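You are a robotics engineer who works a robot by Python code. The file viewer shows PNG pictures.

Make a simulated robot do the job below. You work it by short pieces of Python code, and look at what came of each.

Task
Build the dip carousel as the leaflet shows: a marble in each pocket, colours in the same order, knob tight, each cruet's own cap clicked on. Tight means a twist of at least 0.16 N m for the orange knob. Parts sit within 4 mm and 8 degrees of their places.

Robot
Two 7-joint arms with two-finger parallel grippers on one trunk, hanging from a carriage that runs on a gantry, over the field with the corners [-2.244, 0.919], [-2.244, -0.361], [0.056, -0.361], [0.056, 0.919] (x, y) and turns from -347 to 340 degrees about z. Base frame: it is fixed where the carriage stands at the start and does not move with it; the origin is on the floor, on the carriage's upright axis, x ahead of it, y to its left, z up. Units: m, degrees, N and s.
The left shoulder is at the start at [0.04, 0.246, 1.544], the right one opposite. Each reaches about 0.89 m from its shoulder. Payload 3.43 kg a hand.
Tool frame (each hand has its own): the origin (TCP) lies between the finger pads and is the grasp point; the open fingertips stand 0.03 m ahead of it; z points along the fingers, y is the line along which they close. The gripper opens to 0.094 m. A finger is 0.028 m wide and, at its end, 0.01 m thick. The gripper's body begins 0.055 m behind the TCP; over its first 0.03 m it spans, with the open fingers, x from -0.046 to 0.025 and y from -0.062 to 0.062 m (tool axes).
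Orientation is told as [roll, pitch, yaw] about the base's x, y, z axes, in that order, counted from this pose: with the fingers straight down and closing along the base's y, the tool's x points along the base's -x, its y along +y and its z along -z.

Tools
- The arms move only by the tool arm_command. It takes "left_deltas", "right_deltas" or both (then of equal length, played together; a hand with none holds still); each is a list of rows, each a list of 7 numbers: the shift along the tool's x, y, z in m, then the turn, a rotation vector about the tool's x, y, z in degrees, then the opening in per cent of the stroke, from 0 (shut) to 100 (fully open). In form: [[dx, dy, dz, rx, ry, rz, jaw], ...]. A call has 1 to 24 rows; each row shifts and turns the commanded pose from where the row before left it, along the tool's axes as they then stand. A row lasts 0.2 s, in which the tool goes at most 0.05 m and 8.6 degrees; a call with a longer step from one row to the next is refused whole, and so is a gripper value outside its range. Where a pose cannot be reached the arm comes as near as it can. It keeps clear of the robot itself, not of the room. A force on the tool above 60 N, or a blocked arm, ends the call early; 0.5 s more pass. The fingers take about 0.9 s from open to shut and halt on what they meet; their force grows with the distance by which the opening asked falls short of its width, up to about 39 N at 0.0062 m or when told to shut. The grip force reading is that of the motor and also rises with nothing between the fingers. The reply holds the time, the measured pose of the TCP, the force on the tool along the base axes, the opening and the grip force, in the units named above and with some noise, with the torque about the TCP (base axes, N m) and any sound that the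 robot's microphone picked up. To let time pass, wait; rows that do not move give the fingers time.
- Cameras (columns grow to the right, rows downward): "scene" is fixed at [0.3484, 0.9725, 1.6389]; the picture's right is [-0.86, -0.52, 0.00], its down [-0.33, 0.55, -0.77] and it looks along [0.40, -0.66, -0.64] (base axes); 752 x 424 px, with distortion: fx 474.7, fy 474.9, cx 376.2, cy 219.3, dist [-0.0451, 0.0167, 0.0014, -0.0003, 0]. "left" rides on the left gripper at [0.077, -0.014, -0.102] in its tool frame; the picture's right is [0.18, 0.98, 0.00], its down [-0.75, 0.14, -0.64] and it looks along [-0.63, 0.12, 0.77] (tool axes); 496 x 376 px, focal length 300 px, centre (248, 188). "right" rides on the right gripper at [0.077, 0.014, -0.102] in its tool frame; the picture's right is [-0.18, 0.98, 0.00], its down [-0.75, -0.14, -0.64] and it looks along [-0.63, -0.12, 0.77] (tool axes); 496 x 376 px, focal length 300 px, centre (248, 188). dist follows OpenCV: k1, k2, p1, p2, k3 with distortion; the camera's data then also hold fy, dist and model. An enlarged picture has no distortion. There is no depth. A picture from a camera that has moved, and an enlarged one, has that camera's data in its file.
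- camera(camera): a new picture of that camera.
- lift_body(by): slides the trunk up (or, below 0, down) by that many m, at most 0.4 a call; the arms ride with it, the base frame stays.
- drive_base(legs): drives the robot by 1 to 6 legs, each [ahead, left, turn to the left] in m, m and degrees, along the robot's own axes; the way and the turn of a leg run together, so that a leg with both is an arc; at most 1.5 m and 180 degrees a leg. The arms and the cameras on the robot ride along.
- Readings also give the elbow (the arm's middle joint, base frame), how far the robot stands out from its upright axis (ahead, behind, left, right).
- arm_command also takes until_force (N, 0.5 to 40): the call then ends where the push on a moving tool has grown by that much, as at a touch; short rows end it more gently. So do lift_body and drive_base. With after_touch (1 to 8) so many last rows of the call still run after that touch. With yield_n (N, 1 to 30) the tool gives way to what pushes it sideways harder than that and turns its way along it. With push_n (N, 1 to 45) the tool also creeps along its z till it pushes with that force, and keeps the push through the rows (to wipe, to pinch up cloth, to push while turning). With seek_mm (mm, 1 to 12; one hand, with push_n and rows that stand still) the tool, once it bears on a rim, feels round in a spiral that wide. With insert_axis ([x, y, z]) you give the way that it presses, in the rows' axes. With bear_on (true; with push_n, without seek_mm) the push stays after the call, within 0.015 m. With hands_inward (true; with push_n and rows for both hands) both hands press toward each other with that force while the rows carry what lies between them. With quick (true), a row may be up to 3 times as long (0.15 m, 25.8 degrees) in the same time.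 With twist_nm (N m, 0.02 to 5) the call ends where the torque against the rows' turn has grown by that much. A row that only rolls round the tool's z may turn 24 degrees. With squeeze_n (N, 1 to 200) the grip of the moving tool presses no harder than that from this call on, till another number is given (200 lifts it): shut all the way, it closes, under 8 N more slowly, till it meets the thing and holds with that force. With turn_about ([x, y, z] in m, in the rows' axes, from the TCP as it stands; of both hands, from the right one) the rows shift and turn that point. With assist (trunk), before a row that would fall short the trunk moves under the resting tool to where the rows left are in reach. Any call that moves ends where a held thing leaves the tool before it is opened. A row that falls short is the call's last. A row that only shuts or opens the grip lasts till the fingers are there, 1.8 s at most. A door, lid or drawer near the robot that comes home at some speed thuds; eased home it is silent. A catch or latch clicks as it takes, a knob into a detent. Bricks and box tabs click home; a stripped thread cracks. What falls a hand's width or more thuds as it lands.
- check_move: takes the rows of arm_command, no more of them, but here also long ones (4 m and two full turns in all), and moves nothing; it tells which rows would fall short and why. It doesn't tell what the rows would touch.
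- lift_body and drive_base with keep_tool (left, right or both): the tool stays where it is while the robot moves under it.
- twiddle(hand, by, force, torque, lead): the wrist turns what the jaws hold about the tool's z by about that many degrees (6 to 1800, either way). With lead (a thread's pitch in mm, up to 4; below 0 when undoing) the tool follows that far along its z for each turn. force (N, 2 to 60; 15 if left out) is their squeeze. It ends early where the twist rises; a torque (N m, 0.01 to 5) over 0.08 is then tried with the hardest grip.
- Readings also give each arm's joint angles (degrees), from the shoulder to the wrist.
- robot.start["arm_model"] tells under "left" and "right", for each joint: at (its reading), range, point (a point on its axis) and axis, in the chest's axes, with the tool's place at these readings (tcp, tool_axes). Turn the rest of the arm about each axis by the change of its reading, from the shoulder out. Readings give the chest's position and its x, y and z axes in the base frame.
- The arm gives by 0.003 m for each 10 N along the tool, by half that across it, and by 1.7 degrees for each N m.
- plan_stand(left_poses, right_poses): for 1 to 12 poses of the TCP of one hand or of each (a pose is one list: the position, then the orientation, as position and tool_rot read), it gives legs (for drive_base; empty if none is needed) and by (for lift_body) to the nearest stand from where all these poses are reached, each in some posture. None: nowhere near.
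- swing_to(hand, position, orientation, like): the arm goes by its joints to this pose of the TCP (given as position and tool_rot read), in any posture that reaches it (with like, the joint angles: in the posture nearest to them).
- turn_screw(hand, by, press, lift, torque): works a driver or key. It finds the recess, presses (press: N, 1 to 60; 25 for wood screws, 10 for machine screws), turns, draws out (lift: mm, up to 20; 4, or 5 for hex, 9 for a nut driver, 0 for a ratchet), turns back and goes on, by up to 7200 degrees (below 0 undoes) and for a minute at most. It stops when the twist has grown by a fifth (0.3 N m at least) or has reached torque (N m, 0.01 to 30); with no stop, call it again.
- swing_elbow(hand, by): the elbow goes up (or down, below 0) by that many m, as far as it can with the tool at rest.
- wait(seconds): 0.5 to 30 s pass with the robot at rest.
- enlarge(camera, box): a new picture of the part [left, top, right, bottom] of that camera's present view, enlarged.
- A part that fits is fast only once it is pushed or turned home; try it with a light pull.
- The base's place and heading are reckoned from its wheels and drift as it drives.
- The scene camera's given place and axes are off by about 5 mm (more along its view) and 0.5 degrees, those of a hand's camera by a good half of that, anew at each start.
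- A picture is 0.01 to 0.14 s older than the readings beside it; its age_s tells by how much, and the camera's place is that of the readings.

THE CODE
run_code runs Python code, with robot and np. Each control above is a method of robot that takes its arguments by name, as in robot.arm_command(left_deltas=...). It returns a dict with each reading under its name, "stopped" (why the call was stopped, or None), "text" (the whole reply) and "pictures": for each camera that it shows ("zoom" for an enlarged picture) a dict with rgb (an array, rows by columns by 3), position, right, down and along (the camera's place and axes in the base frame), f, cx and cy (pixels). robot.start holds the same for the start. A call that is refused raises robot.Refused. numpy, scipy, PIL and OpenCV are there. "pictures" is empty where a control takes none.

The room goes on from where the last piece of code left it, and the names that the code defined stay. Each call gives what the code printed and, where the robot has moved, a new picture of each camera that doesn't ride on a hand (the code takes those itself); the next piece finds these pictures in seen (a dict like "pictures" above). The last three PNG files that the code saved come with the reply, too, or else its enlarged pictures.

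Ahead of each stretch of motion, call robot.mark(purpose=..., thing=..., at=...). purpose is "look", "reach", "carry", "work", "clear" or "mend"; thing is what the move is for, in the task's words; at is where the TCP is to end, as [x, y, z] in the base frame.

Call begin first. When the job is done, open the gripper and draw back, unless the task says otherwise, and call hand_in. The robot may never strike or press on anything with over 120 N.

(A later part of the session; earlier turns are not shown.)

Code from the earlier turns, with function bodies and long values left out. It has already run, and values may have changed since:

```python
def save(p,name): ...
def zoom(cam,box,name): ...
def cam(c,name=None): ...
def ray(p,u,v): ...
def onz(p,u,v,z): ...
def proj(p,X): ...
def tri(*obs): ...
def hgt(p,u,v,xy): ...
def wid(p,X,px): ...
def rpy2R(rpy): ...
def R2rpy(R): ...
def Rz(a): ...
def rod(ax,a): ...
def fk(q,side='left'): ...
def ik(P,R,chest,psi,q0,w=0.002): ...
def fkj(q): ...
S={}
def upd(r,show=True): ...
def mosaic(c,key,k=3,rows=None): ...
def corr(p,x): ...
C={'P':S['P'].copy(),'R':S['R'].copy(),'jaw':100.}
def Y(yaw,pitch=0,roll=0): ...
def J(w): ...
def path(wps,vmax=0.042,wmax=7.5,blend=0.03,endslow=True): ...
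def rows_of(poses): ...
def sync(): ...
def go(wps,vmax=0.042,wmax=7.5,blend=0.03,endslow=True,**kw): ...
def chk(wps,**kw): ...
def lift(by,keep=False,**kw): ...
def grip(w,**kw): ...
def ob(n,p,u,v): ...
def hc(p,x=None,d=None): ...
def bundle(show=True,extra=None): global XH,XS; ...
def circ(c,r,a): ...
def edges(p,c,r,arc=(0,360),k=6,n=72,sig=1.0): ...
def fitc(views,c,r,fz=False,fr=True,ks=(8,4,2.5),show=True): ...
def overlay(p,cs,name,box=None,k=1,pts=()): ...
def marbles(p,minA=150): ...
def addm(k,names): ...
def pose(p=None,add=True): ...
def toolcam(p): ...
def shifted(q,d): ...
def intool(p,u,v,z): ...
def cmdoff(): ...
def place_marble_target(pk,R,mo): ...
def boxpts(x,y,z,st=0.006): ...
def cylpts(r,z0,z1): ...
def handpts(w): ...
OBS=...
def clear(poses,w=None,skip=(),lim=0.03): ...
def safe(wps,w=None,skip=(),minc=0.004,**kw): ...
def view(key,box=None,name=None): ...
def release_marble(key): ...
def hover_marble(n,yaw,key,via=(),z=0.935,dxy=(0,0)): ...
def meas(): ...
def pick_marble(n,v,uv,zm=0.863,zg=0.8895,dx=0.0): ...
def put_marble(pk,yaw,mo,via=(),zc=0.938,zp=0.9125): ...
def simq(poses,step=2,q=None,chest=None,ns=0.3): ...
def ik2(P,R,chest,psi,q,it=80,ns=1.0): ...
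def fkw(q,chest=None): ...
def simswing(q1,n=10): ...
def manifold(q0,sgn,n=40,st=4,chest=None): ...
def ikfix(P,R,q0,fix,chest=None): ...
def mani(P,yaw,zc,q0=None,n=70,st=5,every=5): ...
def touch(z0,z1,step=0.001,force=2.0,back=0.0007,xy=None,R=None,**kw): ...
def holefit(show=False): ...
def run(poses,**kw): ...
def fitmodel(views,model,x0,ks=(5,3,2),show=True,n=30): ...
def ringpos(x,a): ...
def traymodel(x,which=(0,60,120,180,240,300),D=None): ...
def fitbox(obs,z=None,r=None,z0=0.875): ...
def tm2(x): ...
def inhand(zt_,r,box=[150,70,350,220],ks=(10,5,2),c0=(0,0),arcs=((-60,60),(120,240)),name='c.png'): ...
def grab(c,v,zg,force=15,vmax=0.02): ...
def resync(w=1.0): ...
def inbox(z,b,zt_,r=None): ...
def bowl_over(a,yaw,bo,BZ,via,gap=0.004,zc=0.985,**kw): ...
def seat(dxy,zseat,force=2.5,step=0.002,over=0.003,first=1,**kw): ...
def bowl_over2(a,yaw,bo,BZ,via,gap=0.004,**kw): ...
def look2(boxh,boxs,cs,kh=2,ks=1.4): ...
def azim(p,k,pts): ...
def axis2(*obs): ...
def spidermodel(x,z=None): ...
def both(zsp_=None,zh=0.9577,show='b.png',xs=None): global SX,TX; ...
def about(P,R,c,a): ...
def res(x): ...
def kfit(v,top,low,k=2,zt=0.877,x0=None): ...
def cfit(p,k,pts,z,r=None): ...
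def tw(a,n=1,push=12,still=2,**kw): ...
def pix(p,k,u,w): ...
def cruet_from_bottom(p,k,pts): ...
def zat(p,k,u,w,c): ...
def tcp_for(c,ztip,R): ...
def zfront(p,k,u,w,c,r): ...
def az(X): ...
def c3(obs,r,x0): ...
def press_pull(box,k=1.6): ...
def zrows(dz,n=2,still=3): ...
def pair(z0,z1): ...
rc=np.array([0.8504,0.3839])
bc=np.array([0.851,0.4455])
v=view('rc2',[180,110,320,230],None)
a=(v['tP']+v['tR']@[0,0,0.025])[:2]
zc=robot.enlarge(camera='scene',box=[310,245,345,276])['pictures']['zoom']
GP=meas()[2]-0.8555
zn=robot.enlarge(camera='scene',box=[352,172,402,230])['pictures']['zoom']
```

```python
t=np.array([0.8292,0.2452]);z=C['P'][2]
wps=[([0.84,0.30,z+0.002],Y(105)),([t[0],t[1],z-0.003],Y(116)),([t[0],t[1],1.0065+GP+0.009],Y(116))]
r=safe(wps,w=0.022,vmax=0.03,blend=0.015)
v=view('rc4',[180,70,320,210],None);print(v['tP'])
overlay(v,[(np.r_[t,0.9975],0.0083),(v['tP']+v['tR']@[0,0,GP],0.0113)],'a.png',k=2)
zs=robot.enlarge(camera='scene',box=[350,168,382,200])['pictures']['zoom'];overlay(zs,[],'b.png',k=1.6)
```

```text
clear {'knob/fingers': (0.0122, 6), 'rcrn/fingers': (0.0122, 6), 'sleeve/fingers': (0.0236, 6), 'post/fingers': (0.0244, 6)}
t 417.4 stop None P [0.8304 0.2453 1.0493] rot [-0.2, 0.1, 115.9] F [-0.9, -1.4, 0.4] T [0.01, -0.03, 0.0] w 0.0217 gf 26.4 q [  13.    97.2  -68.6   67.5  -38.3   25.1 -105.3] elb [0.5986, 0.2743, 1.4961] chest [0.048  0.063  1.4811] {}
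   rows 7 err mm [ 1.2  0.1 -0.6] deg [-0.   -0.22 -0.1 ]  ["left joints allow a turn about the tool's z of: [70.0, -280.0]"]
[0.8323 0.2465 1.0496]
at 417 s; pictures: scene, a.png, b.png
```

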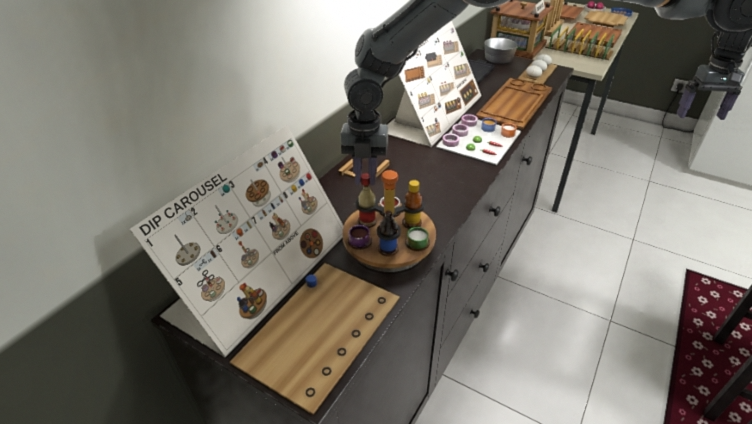

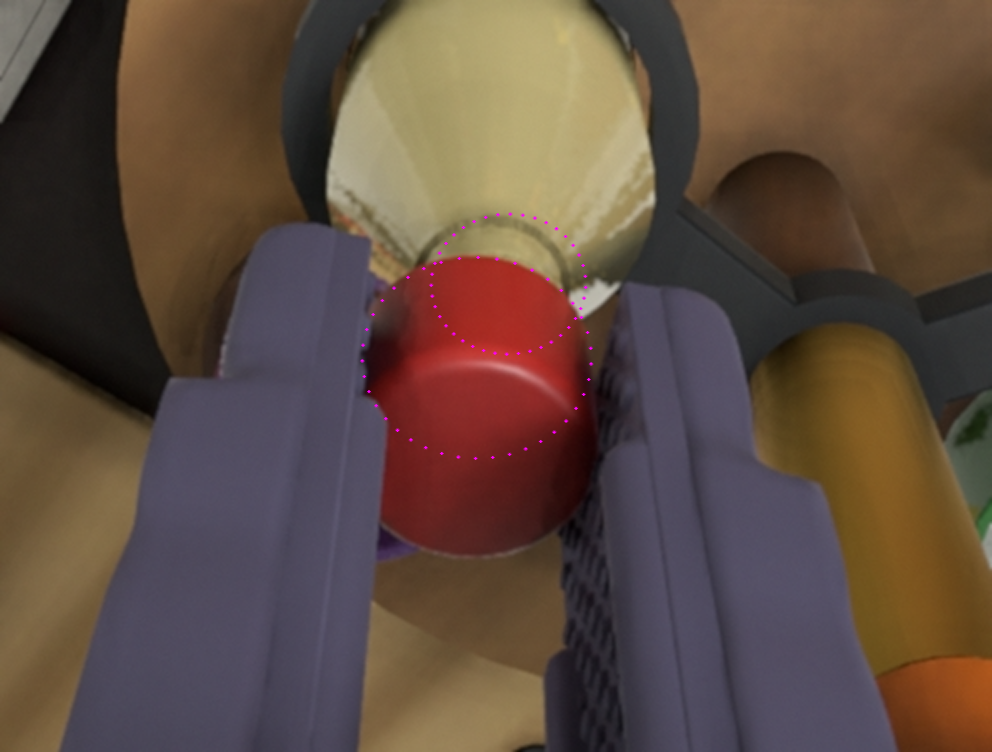

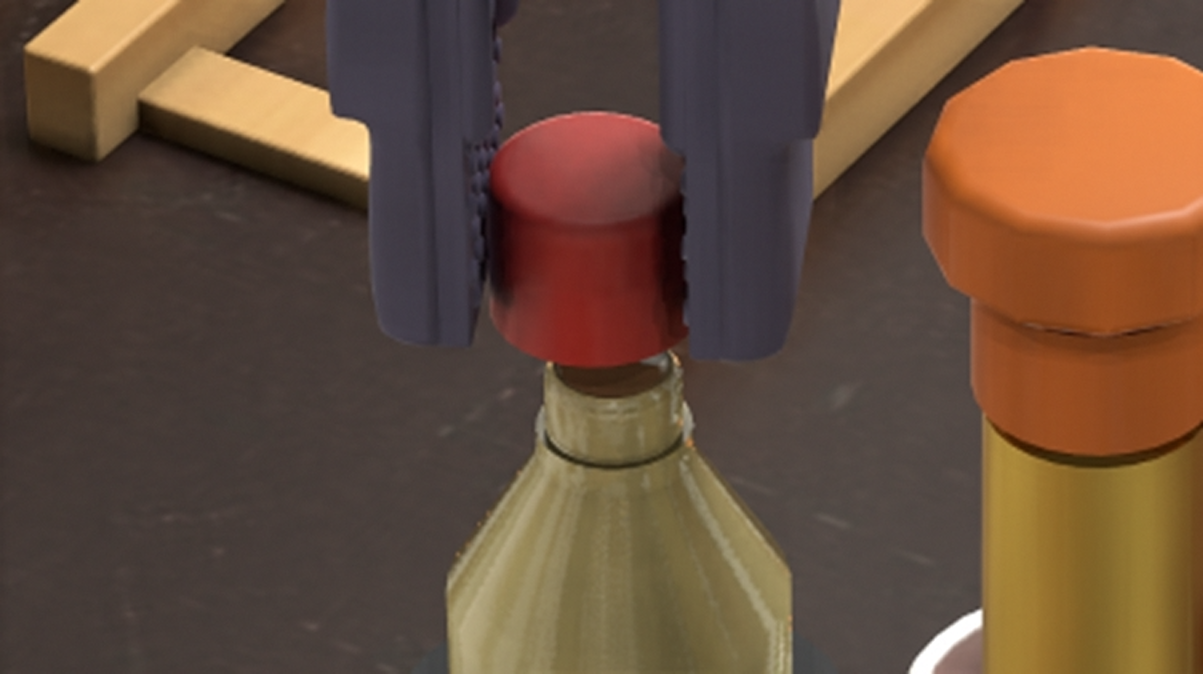

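```python
cp=c3([(zs,1.6,[(491,310),(503,334),(535,356),(575,366),(615,366),(655,357),(685,338)]),(v,2,[(371,320),(385,294),(410,271),(445,258),(480,256),(520,263),(555,284),(578,318)])],0.0113,[*t,1.0155])
nk=c3([(zs,1.6,[(539,435),(550,452),(580,464),(615,467),(655,461),(680,447),(690,428)]),(v,2,[(420,262),(432,240),(455,222),(492,215),(530,224),(556,248),(569,285)])],0.0083,[*t,0.9975])
d=(nk-cp);print(d*1000,'err',(meas()-C['P'])*1000)
P0=C['P'].copy();xy=P0[:2]+0.65*d[:2]
r=run([(np.r_[xy,P0[2]-dz],C['R'],0) for dz in (0.002,0.0045,0.0055)])
v=view('rc4',[180,70,320,210],None);print(v['tP'])
overlay(v,[(np.r_[(v['tP']+v['tR']@[0,0,0.04])[:2],0.9765],0.019),(v['tP']+v['tR']@[0,0,GP],0.0113)],'a.png',k=2)
zs=robot.enlarge(camera='scene',box=[350,168,382,200])['pictures']['zoom'];overlay(zs,[],'b.png',k=1.6)
```

```text
c3 [0.8314 0.2463 1.0138] 1.12
  c3 [0.8301 0.2455 0.9983] 0.91
[ -1.3884  -0.7301 -15.5925] err [ 2.1403  0.6818 -0.5011]
t 418.3 stop None P [0.8301 0.2441 1.0426] rot [-0.1, 0.1, 115.9] F [-0.5, 0.9, 0.3] T [-0.03, 0.01, 0.02] w 0.0217 gf 26.4 q [  12.8   96.4  -68.6   66.9  -38.2   24.9 -105.4] elb [0.5991, 0.2733, 1.4923] chest [0.0479 0.063  1.4811] {}
   rows 3 err mm [ 1.8 -0.6 -1.8] deg [-0.05 -0.13 -0.1 ]  ["left joints allow a turn about the tool's z of: [70.0, -280.0]"]
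[0.8291 0.246  1.0426]
at 418 s; pictures: scene, a.png, b.png
```

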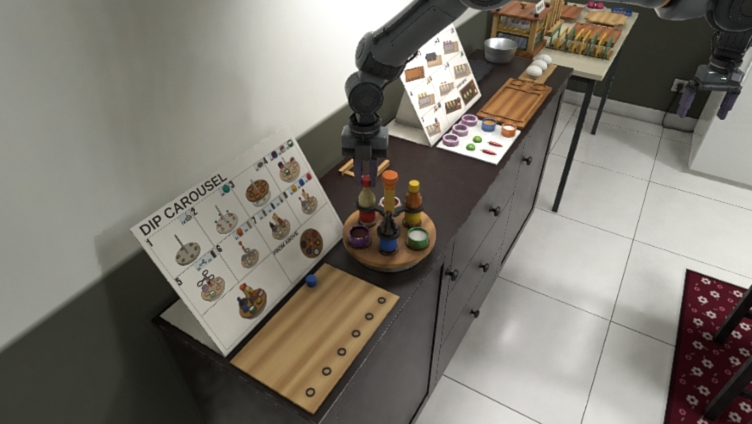

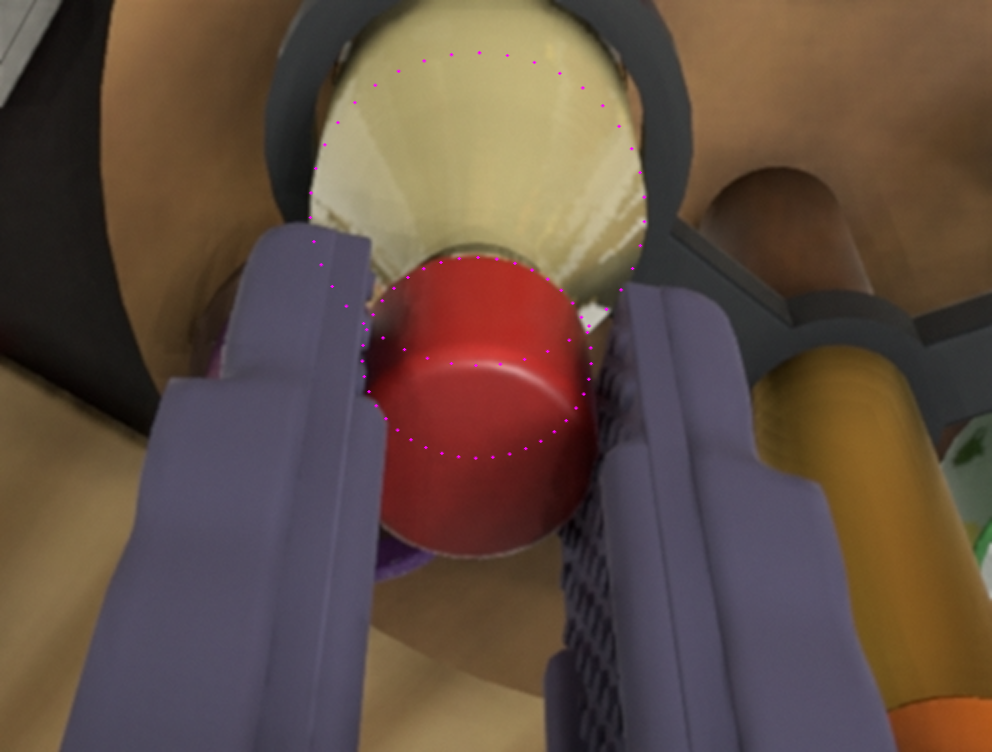

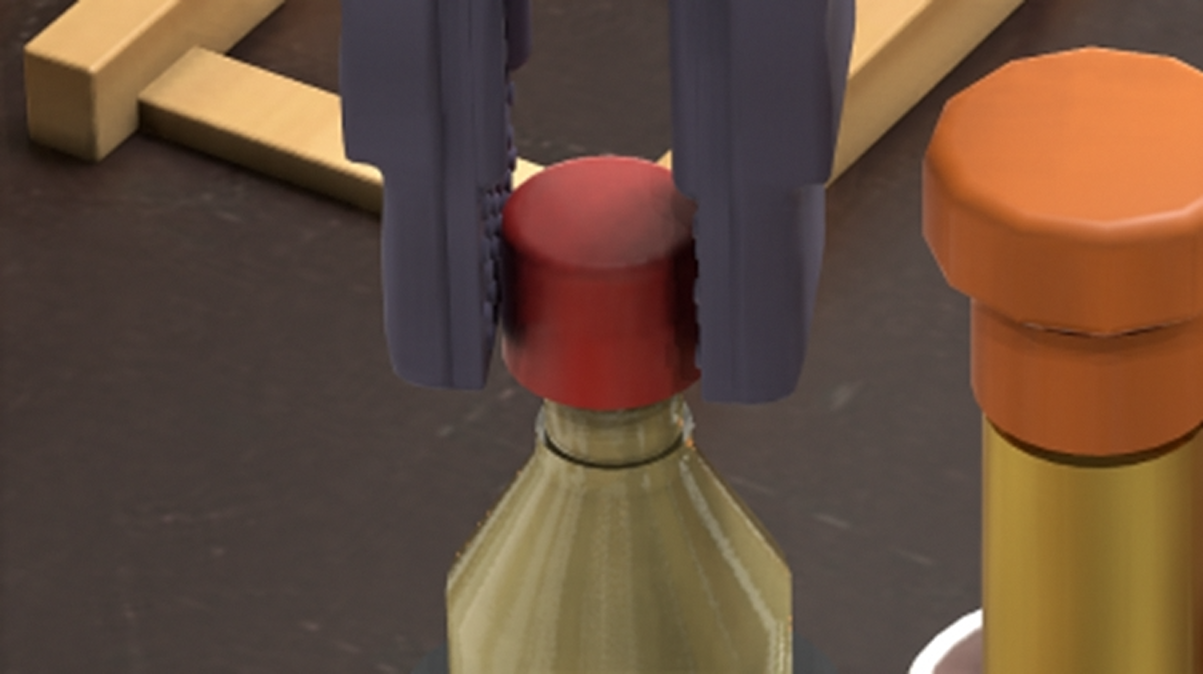

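```python
P0=C['P'].copy();xy=P0[:2]+[-0.0003,-0.0002]
r=run([(np.r_[xy,P0[2]-dz],C['R'],0) for dz in (0.001,0.0025,0.004,0.0055,0.007,0.0085,0.010,0.0115,0.013,0.0145,0.016)],until_force=5)
print(meas(),'cap bottom',meas()[2]-GP)
zs=robot.enlarge(camera='scene',box=[350,168,382,200])['pictures']['zoom'];overlay(zs,[],'b.png',k=1.6)
```

```text
t 420.9 stop stopped in row 10 (left hand): the force on the tool changed by as much as was asked; the commanded pose now lies on the row's line, as far along as the tool got P [0.8304 0.2437 1.0332] rot [-0.1, 0.1, 115.9] F [-0.1, 0.0, 0.3] T [-0.03, 0.03, 0.0] w 0.0217 gf 26.4 q [  12.5   94.9  -68.3   65.6  -38.1   24.6 -105.8] elb [0.5978, 0.2746, 1.4849] chest [0.048 0.063 1.481] {'heard': 'snap'}
    ["left joints allow a turn about the tool's z of: [70.0, -280.0]", 'heard: snap']
[0.83   0.2442 1.0329] cap bottom 0.9984230625699247
at 421 s; pictures: scene, b.png
```

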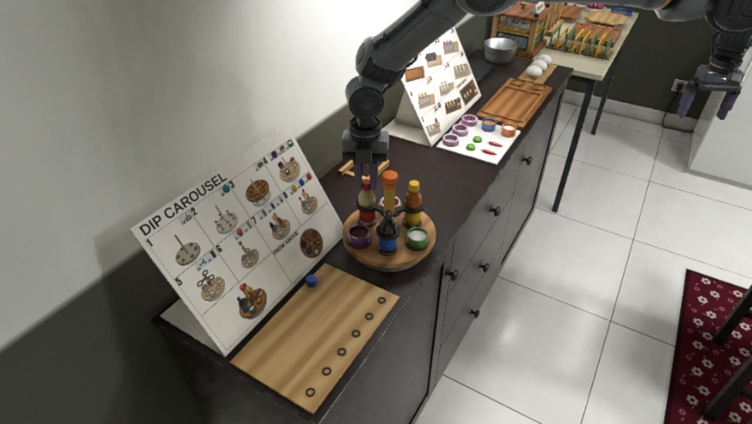

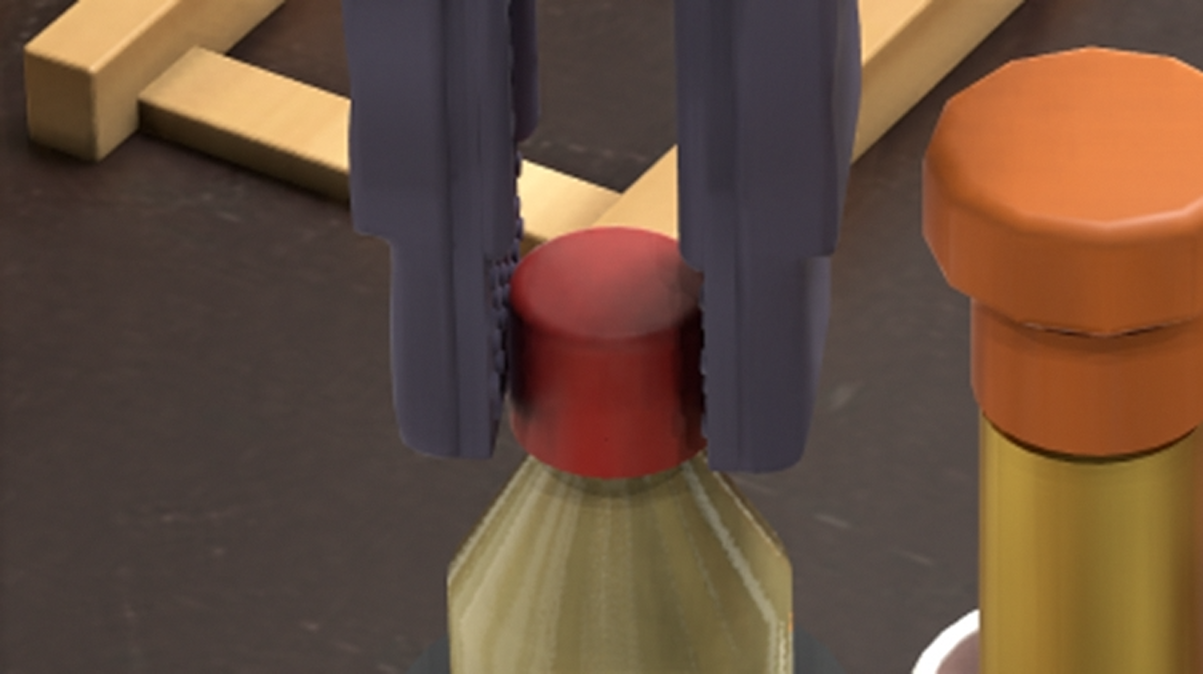

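```python
robot.mark(purpose='work',thing='red cap',at=[float(x) for x in meas()])
box=[350,175,382,231];z0=robot.enlarge(camera='scene',box=box)['pictures']['zoom']
r=zrows(0.0022);z1=robot.enlarge(camera='scene',box=box)['pictures']['zoom'];print(meas());pair(z0,z1)
```

```text
t 422.0 stop None P [0.8302 0.2442 1.034 ] rot [-0.1, 0.1, 115.9] F [-0.3, -0.9, -1.7] T [-0.01, 0.02, -0.02] w 0.0217 gf 26.6 q [  12.5   95.2  -68.3   65.7  -38.1   24.6 -105.8] elb [0.5991, 0.2737, 1.484] chest [0.0479 0.063  1.4811] {}
['left_mean force: [-0.27, -0.34, -1.64]']
[0.8298 0.2449 1.034 ]
at 422 s; pictures: scene, b.png
```

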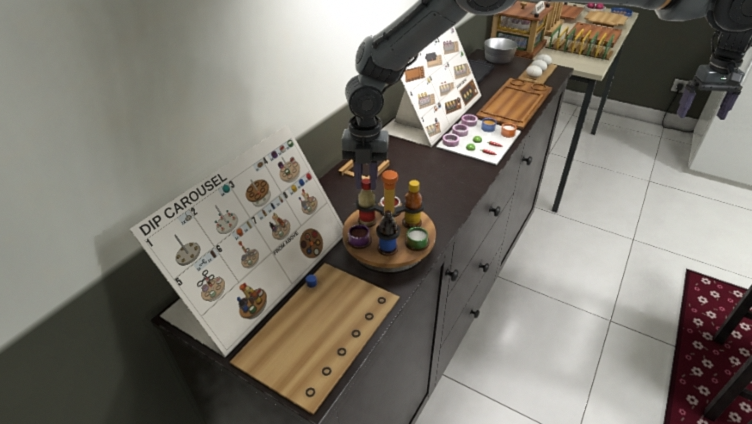

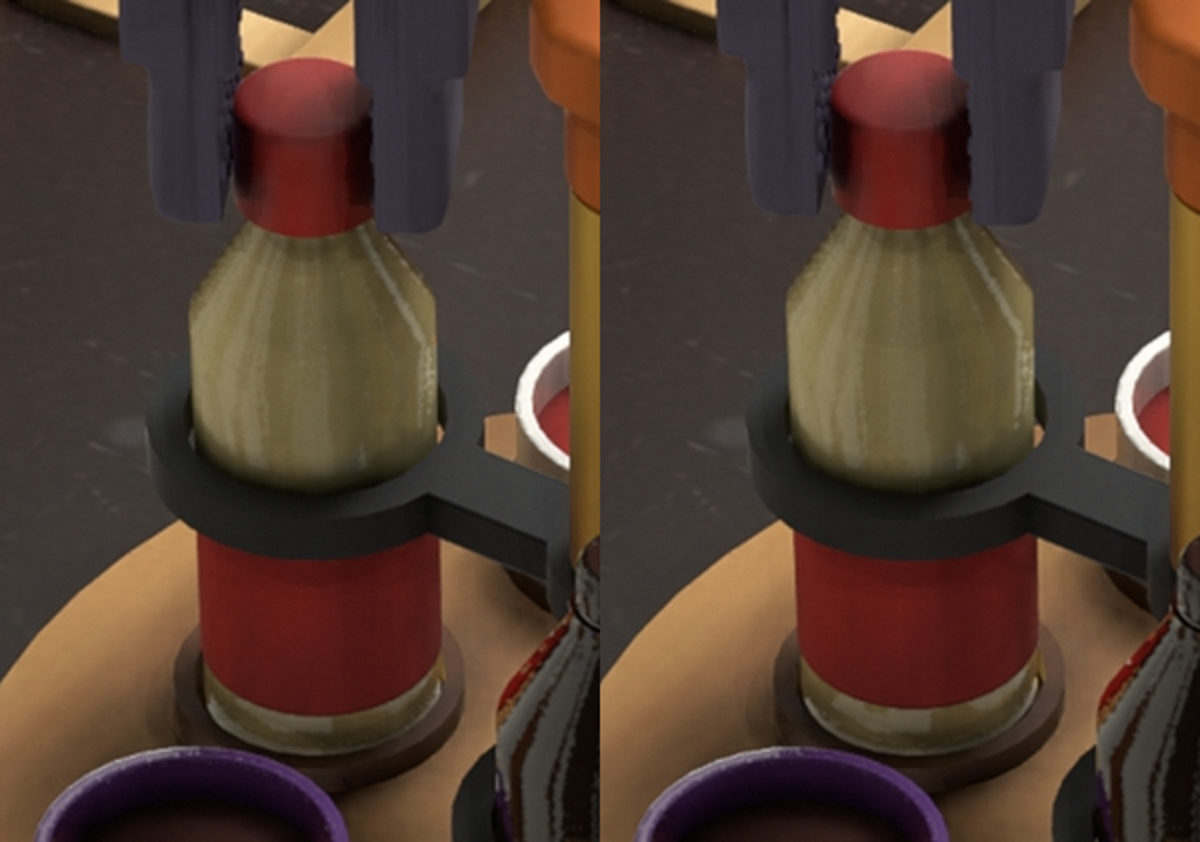

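```python
r=zrows(-0.0019,2,1)
C['P']=C['P']+[0,0,0.0003]
OBS['rcrn']=(0.8296,0.2452,0.0115,1.018)
robot.mark(purpose='clear',thing='red cap',at=[0.83,0.2452,1.07])
grip(0.032)
robot.mark(purpose='reach',thing='blue cap',at=[0.851,0.4455,0.8895])
P0=C['P'].copy()
wps=[([P0[0]+0.001,P0[1],1.072],Y(114)),([0.842,0.34,1.085],Y(102)),([bc[0]-0.0025,bc[1],1.085],Y(92),J(0.033))]
simq(path(wps,vmax=0.034,blend=0.014))
r=safe(wps,vmax=0.034,blend=0.014,minc=0.003)
print(clear([(np.r_[bc,0.8895],Y(92),J(0.033))],0.033))
```

```text
t 422.7 stop None P [0.8308 0.2434 1.0323] rot [-0.1, 0.1, 115.9] F [0.1, 0.0, -0.2] T [-0.02, 0.08, -0.01] w 0.0217 gf 26.2 q [  12.5   94.9  -68.3   65.5  -38.    24.6 -105.8] elb [0.5992, 0.2733, 1.4847] chest [0.048  0.063  1.4811] {}
[]
t 423.5 stop None P [0.8306 0.2433 1.0322] rot [-0.1, 0.1, 115.9] F [-0.4, -0.9, -0.8] T [0.01, -0.01, 0.03] w 0.0317 gf 0.0 q [  12.5   94.9  -68.3   65.5  -38.1   24.6 -105.8] elb [0.5977, 0.2717, 1.4823] chest [0.048  0.063  1.4811] {}
   rows 1 err mm [ 2.6 -1.2 -1.3] deg [-0.05 -0.13 -0.1 ] [-0.06, 0.14, -0.11] ["left joints allow a turn about the tool's z of: [70.0, -280.0]"]
0 [0.828 0.245 1.049] [  12.   98.  -68.   68.  -38.   25. -106.] 0.0 0.0 elb [0.6  0.27 1.5 ] j5 [0.803 0.223 1.31 ]
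2 [0.835 0.288 1.078] [  10.  102.  -73.   68.  -32.   31. -111.] 0.0 0.0 elb [0.59 0.28 1.52] j5 [0.804 0.262 1.335]
4 [0.843 0.35  1.085] [   9.  102.  -82.   61.  -21.   39. -117.] 0.0 0.0 elb [0.59 0.28 1.52] j5 [0.804 0.32  1.336]
6 [0.846 0.413 1.085] [  11.   98.  -98.   51.   -5.   47. -115.] 0.0 0.0 elb [0.59 0.29 1.5 ] j5 [0.797 0.384 1.329]
8 [0.848 0.446 1.085] [  20.   94. -120.   42.   16.   51. -104.] 0.0 0.0 elb [0.59 0.29 1.47] j5 [0.79  0.429 1.324]
clear {'post/fingers': (0.0188, 0), 'sleeve/fingers': (0.0143, 0), 'knob/fingers': (0.0068, 0), 'rcr/fingers': (0.0243, 0), 'rcrn/fingers': (0.0031, 0)}
t 425.7 stop None P [0.8509 0.4428 1.085 ] rot [0.2, -0.3, 92.0] F [0.8, 0.2, -0.3] T [-0.03, -0.04, 0.0] w 0.0317 gf 0.1 q [  20.3   93.9 -118.4   41.5   12.7   51.5 -105.8] elb [0.5864, 0.2929, 1.4702] chest [0.048  0.0629 1.4811] {}
   rows 9 err mm [ 2.4 -2.7  0. ] deg [0.29 0.21 0.  ]  ["left joints allow a turn about the tool's z of: [100.0, -310.0]"]
clear {'leaflet/fingers': (0.0069, 0)}
0.0069
at 426 s; pictures: scene
```

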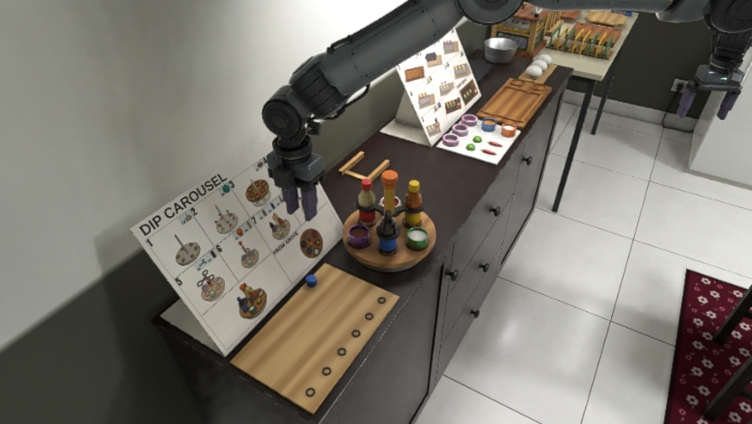

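```python
lift(-0.165)
v=view('bc1',[180,70,320,190],None);print(v['tP'])
overlay(v,[(np.r_[bc,0.873],0.0113),(np.r_[bc,0.8555],0.0113)],'a.png',k=2)
zc=robot.enlarge(camera='scene',box=[288,248,333,292])['pictures']['zoom']
overlay(zc,[(np.r_[bc,0.873],0.0113)],'b.png',k=1.6,pts=[meas()+S['R']@[sx*0.014,sy*0.016,0.031] for sx in(-1,1) for sy in (-1,1)])
```

```text
t 428.2 stop None P [0.8512 0.4443 0.9201] rot [0.2, -0.3, 92.0] F [-0.1, 1.5, 0.8] T [0.0, -0.03, 0.05] w 0.0317 gf 0.0 q [  27.3   93.7 -124.    41.3   10.3   51.5 -107.8] elb [0.5869, 0.293, 1.3071] chest [0.0474 0.0624 1.3197] {}
   err mm [ 2.7 -1.2  0.1]
[0.8507 0.4453 0.9202]
at 428 s; pictures: scene, a.png, b.png
```

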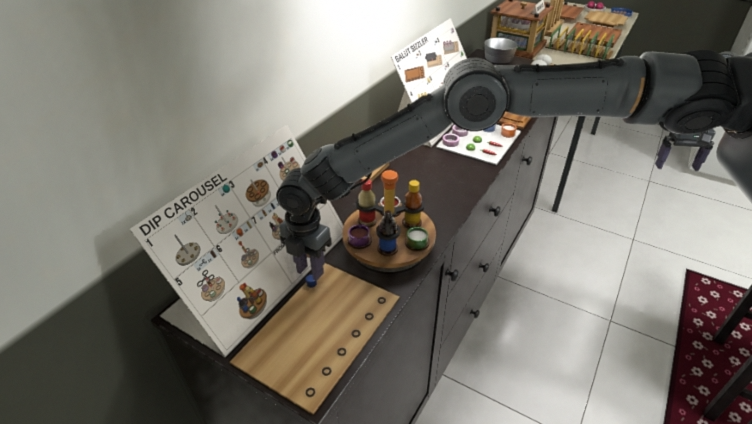

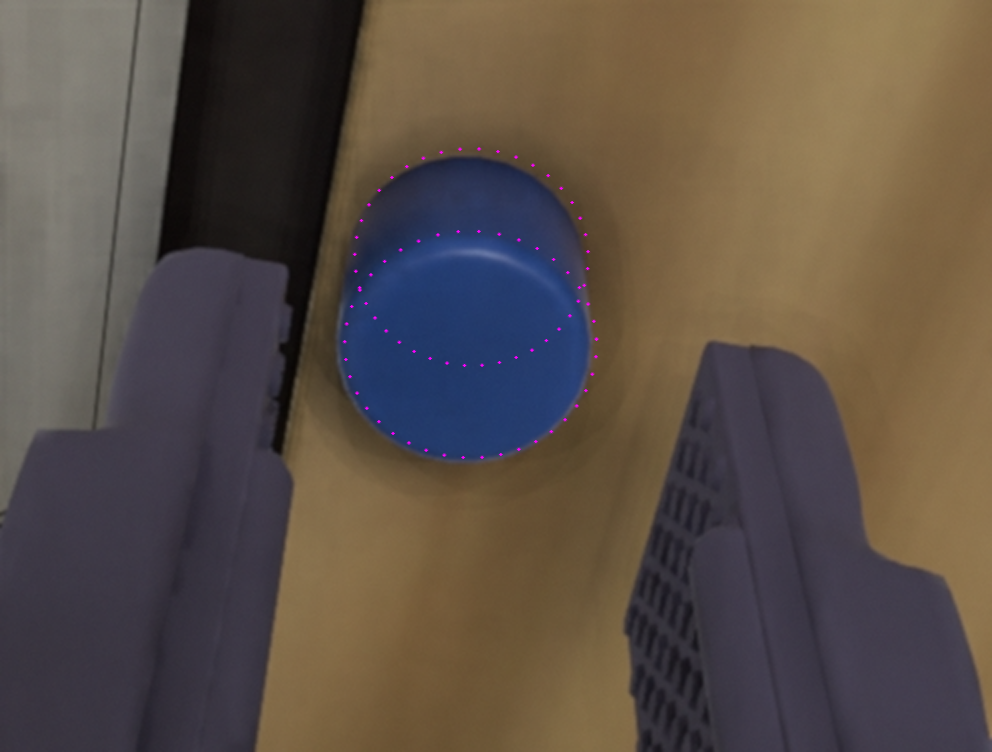

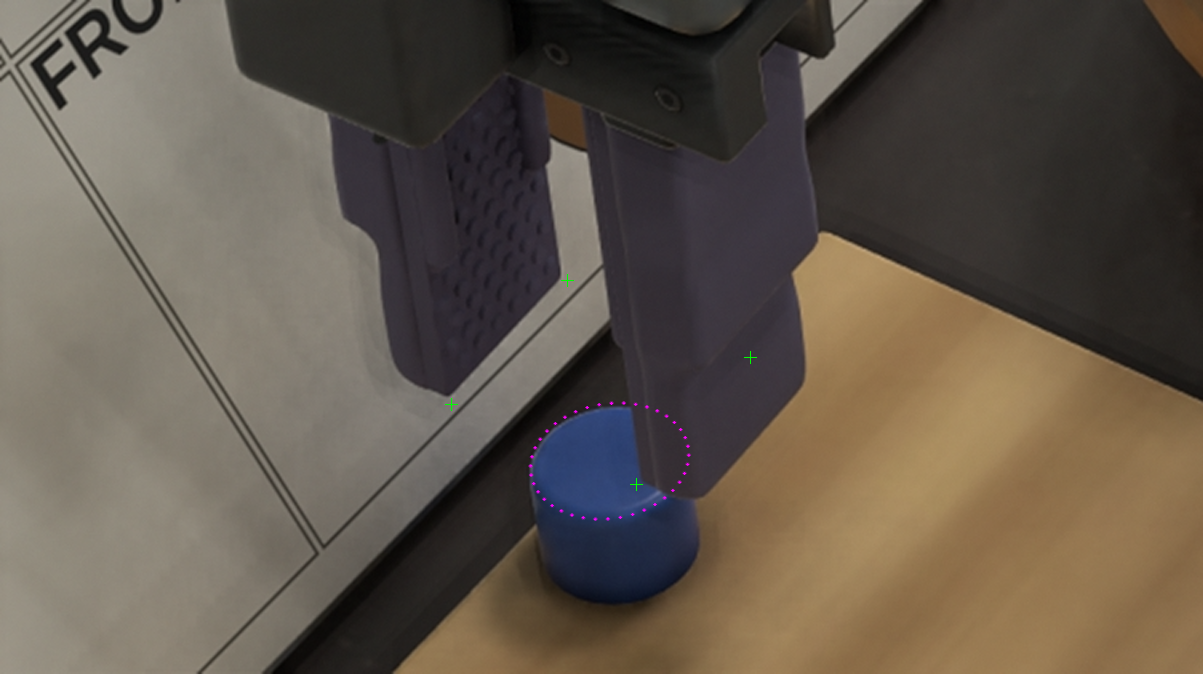

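```python
lift(-0.0308)
v=view('bc2',[180,110,320,230],None);print(v['tP'],meas())
a=(v['tP']+v['tR']@[0,0,0.025])[:2]
overlay(v,[(np.r_[a,0.873],0.0113),(np.r_[a,0.8555],0.0113)],'a.png',k=2)
zn=robot.enlarge(camera='scene',box=[372,205,404,235])['pictures']['zoom']
overlay(zn,[(np.array([0.7385,0.3030,1.0065]),0.007)],'b.png',k=1.4)
```

```text
t 429.3 stop None P [0.8514 0.4438 0.8897] rot [0.2, -0.3, 92.0] F [0.6, 0.6, 0.3] T [0.0, 0.02, 0.01] w 0.0317 gf 0.0 q [  24.7   93.8 -121.7   41.4   10.9   51.5 -107.3] elb [0.5883, 0.2962, 1.2757] chest [0.0479 0.0638 1.2873] {}
   err mm [ 2.9 -1.7  0.5]
[0.8511 0.4447 0.8892] [0.8513 0.4442 0.8895]
at 429 s; pictures: scene, a.png, b.png
```

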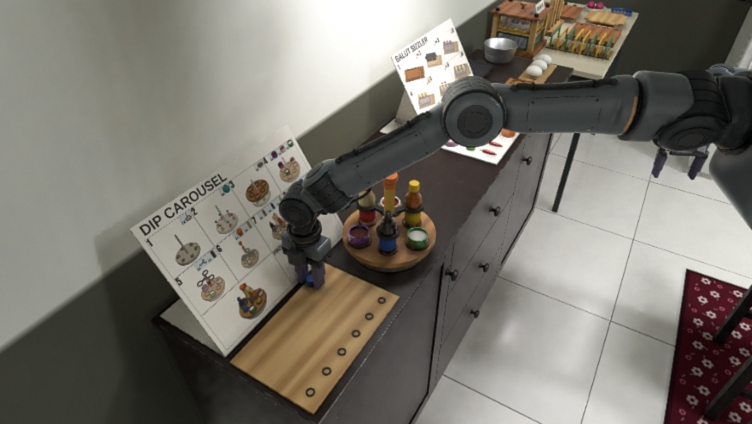

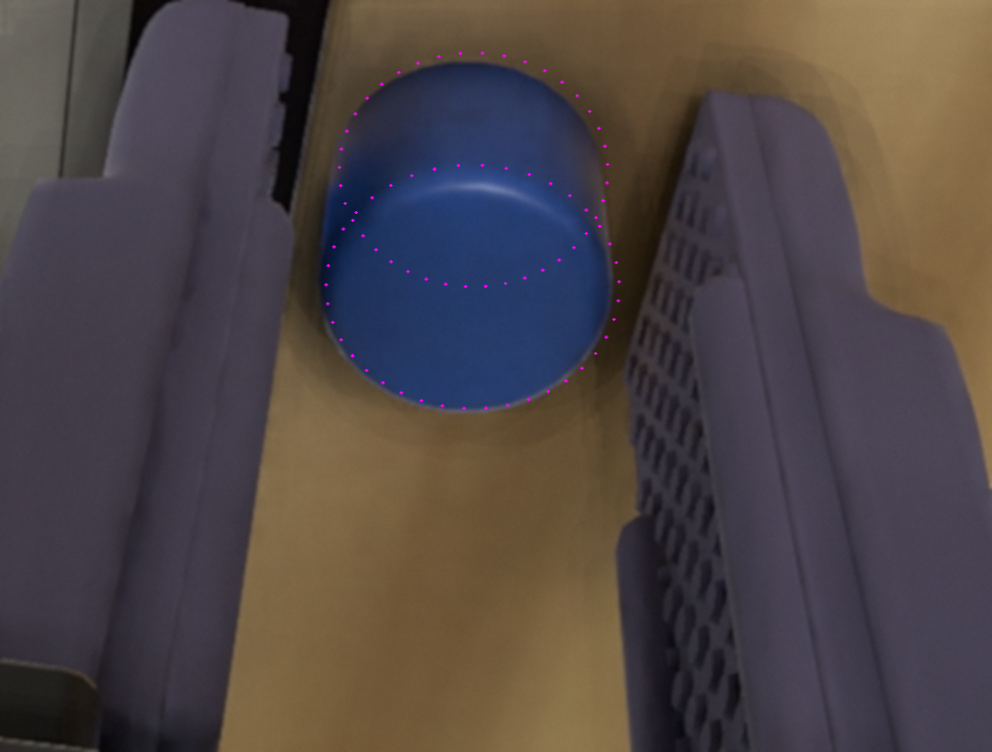

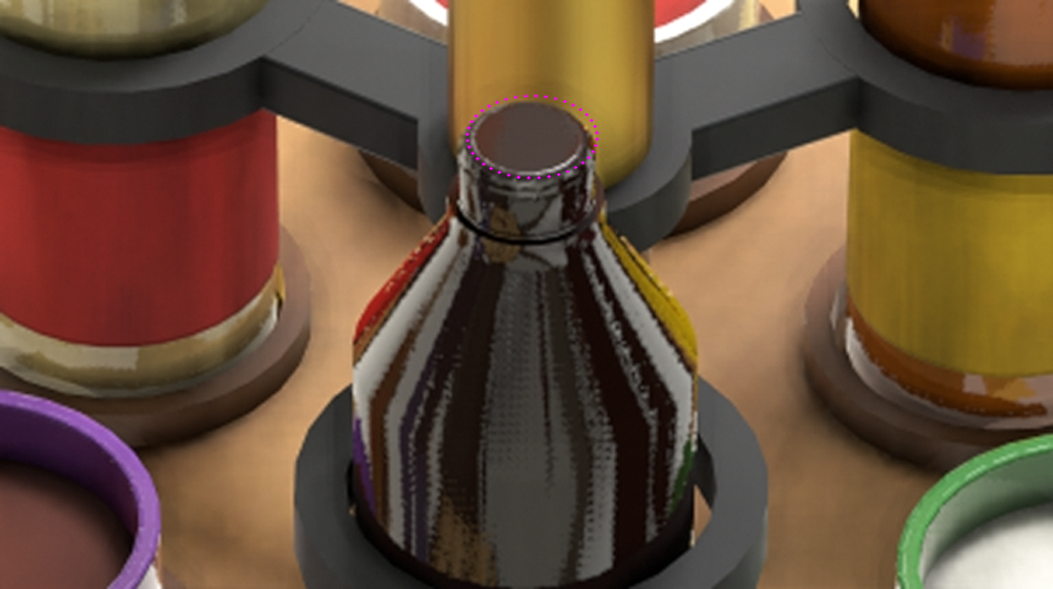

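```python
r=grip(0,squeeze_n=30)
GP=meas()[2]-0.8555;print(GP)
robot.mark(purpose='carry',thing='blue cap',at=[0.7388,0.3032,1.034])
lift(0.18)
t=np.array([0.7384,0.3030]);z=C['P'][2]
wps=[([0.775,0.365,z],Y(94)),([t[0],t[1],z-0.006],Y(95)),([t[0],t[1],1.0065+GP+0.010],Y(95))]
simq(path(wps,vmax=0.03,blend=0.015))
r=safe(wps,w=0.022,vmax=0.03,blend=0.015)
v=view('bc4',[180,70,320,210],None);print(v['tP'])
overlay(v,[(np.r_[t,0.9975],0.0083),(v['tP']+v['tR']@[0,0,GP],0.0113)],'a.png',k=2)
zs=robot.enlarge(camera='scene',box=[372,196,404,228])['pictures']['zoom'];overlay(zs,[],'b.png',k=1.6)
```

```text
t 430.3 stop None P [0.8516 0.4441 0.8897] rot [0.2, -0.3, 92.0] F [-1.3, 0.1, 2.2] T [0.01, 0.02, -0.02] w 0.0222 gf 26.3 q [  25.2   93.6 -122.5   41.1   11.4   51.6 -106.8] elb [0.5869, 0.292, 1.2763] chest [0.0479 0.064  1.2873] {}
   rows 1 err mm [ 3.1 -1.4  0.5] deg [0.29 0.21 0.  ] [-0.02, -0.02, 0.61] ["left joints allow a turn about the tool's z of: [100.0, -310.0]"]
0.03392138628701724
t 433.2 stop None P [0.8513 0.444  1.0684] rot [0.2, -0.3, 92.0] F [-0.1, -0.7, -0.3] T [0.01, -0.02, -0.04] w 0.0222 gf 26.7 q [  26.3   93.9 -122.7   41.5    9.8   51.6 -108.2] elb [0.5897, 0.2943, 1.4549] chest [0.048  0.0617 1.4664] {}
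   err mm [ 2.8 -1.5 -0.8]
0 [0.839 0.435 1.069] [  18.   98. -110.   49.    3.   48. -114.] 0.0 0.0 elb [0.59 0.29 1.48] j5 [0.787 0.409 1.312]
2 [0.799 0.391 1.069] [  11.  106.  -97.   70.   -6.   36. -118.] 0.0 0.0 elb [0.58 0.29 1.53] j5 [0.759 0.368 1.322]
4 [0.763 0.345 1.067] [   9.  112.  -91.   84.  -10.   27. -116.] 0.0 0.0 elb [0.57 0.29 1.56] j5 [0.732 0.327 1.327]
6 [0.739 0.303 1.059] [   8.  113.  -86.   92.  -13.   21. -114.] 0.0 0.0 elb [0.57 0.28 1.57] j5 [0.714 0.29  1.322]
7 [0.738 0.303 1.05 ] [   8.  112.  -86.   91.  -12.   20. -113.] 0.0 0.0 elb [0.58 0.28 1.56] j5 [0.715 0.29  1.314]
clear {'bcrn/fingers': (0.0125, 7), 'knob/fingers': (0.0242, 7)}
t 435.2 stop None P [0.7407 0.3023 1.0506] rot [-0.1, -0.3, 94.6] F [0.2, 0.1, 0.0] T [-0.02, 0.02, 0.03] w 0.0222 gf 26.4 q [   6.6  112.2  -84.5   91.8  -12.7   20.2 -113.5] elb [0.577, 0.2833, 1.561] chest [0.048  0.0634 1.4625] {}
   rows 8 err mm [ 2.3 -0.7  0.2] deg [ 0.31 -0.07 -0.4 ]  ["left joints allow a turn about the tool's z of: [90.0, -320.0]"]
[0.7403 0.3029 1.0498]
at 435 s; pictures: scene, a.png, b.png
```

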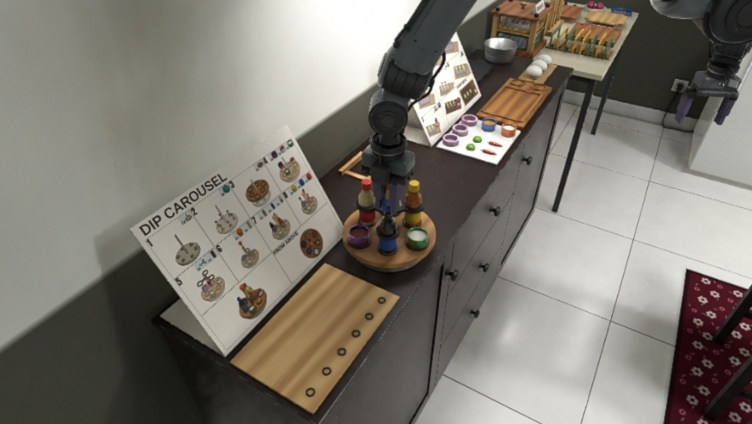

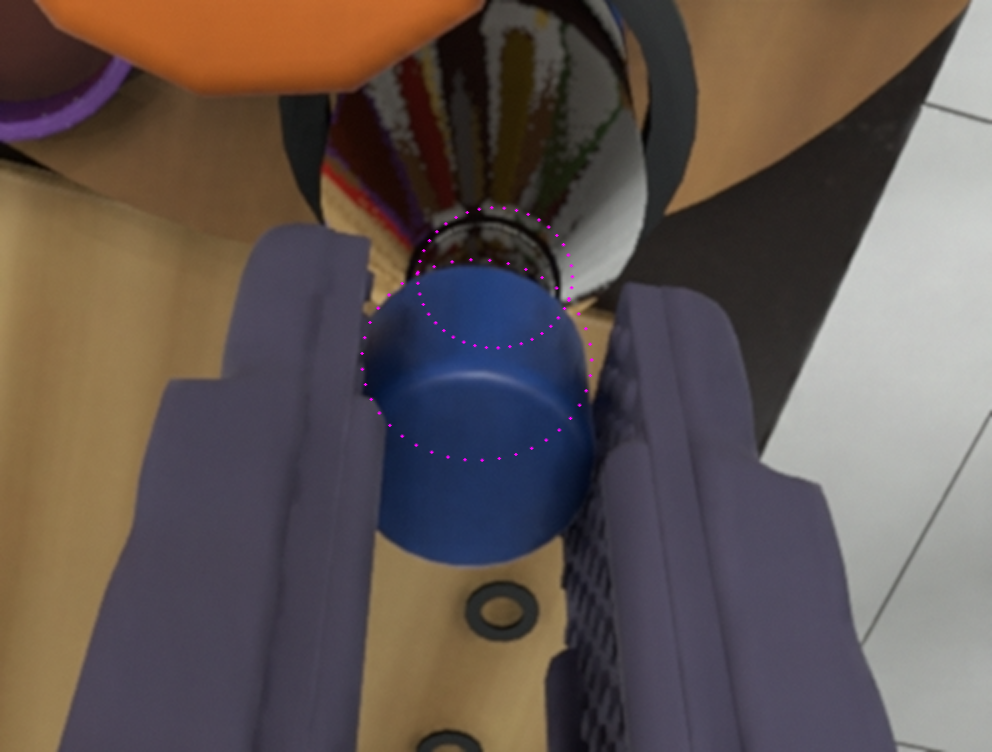

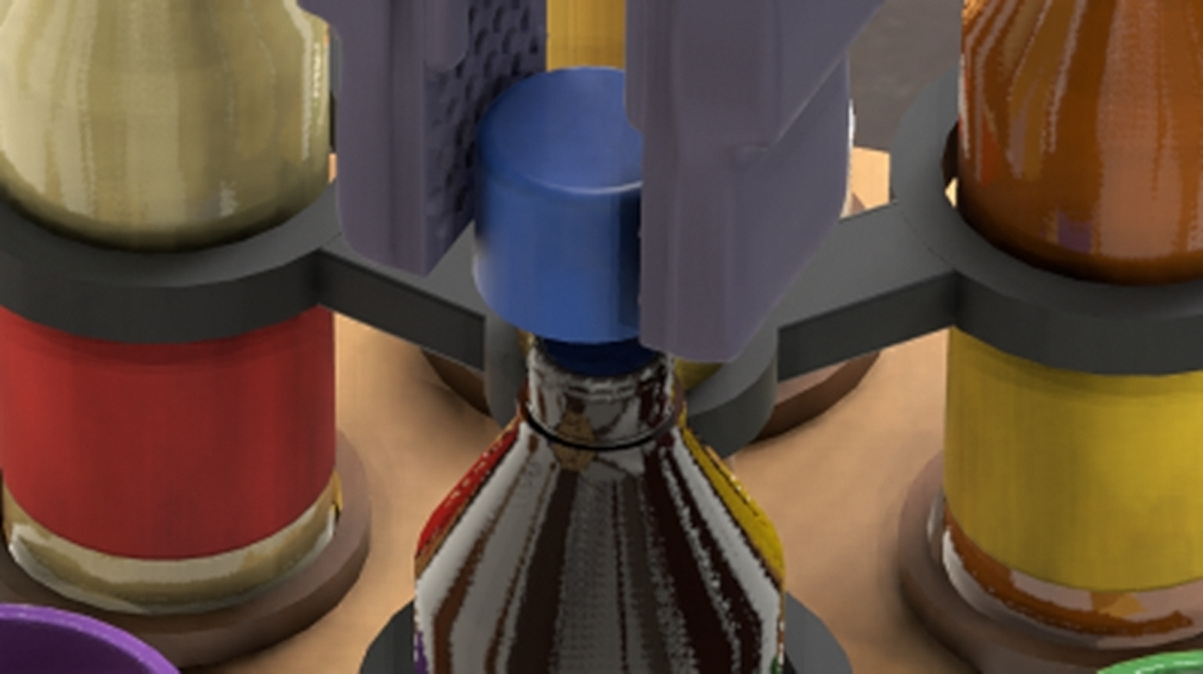

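```python
cp=c3([(zs,1.6,[(475,275),(487,303),(520,328),(560,340),(600,342),(638,335)]),(v,2,[(368,335),(382,303),(408,280),(442,268),(478,265),(518,273),(552,294),(576,328)])],0.0113,[*t,1.0155])
nk=c3([(zs,1.6,[(520,400),(530,424),(560,442),(600,449),(640,443),(670,425),(681,402)]),(v,2,[(408,280),(416,250),(440,226),(482,214),(522,223),(549,248),(561,285)])],0.0083,[*t,0.9975])
d=(nk-cp);print(d*1000,'err',(meas()-C['P'])*1000)
P0=C['P'].copy();xy=P0[:2]+0.65*d[:2]
r=run([(np.r_[xy,P0[2]-dz],C['R'],0) for dz in (0.002,0.0045,0.0055)])
v=view('bc4',[180,70,320,210],None);print(v['tP'])
overlay(v,[(np.r_[(v['tP']+v['tR']@[0,0,0.04])[:2],0.9765],0.019),(v['tP']+v['tR']@[0,0,GP],0.0113)],'a.png',k=2)
zs=robot.enlarge(camera='scene',box=[372,196,404,228])['pictures']['zoom'];overlay(zs,[],'b.png',k=1.6)
```

```text
c3 [0.7403 0.3042 1.0149] 0.33
  c3 [0.7393 0.3035 0.9985] 0.36
[ -1.0661  -0.6919 -16.34  ] err [ 2.1162 -0.3795 -0.2389]
t 435.9 stop None P [0.739  0.3008 1.0439] rot [-0.1, -0.2, 94.6] F [-0.6, 0.7, 0.1] T [0.0, 0.0, 0.0] w 0.0222 gf 26.3 q [   6.5  111.5  -84.5   91.5  -12.6   19.7 -113.5] elb [0.579, 0.2851, 1.5577] chest [0.048  0.0634 1.4625] {}
   rows 3 err mm [ 1.3 -1.8 -1. ] deg [ 0.21 -0.08 -0.4 ]  ["left joints allow a turn about the tool's z of: [90.0, -310.0]"]
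[0.7393 0.3014 1.045 ]
at 436 s; pictures: scene, a.png, b.png
```

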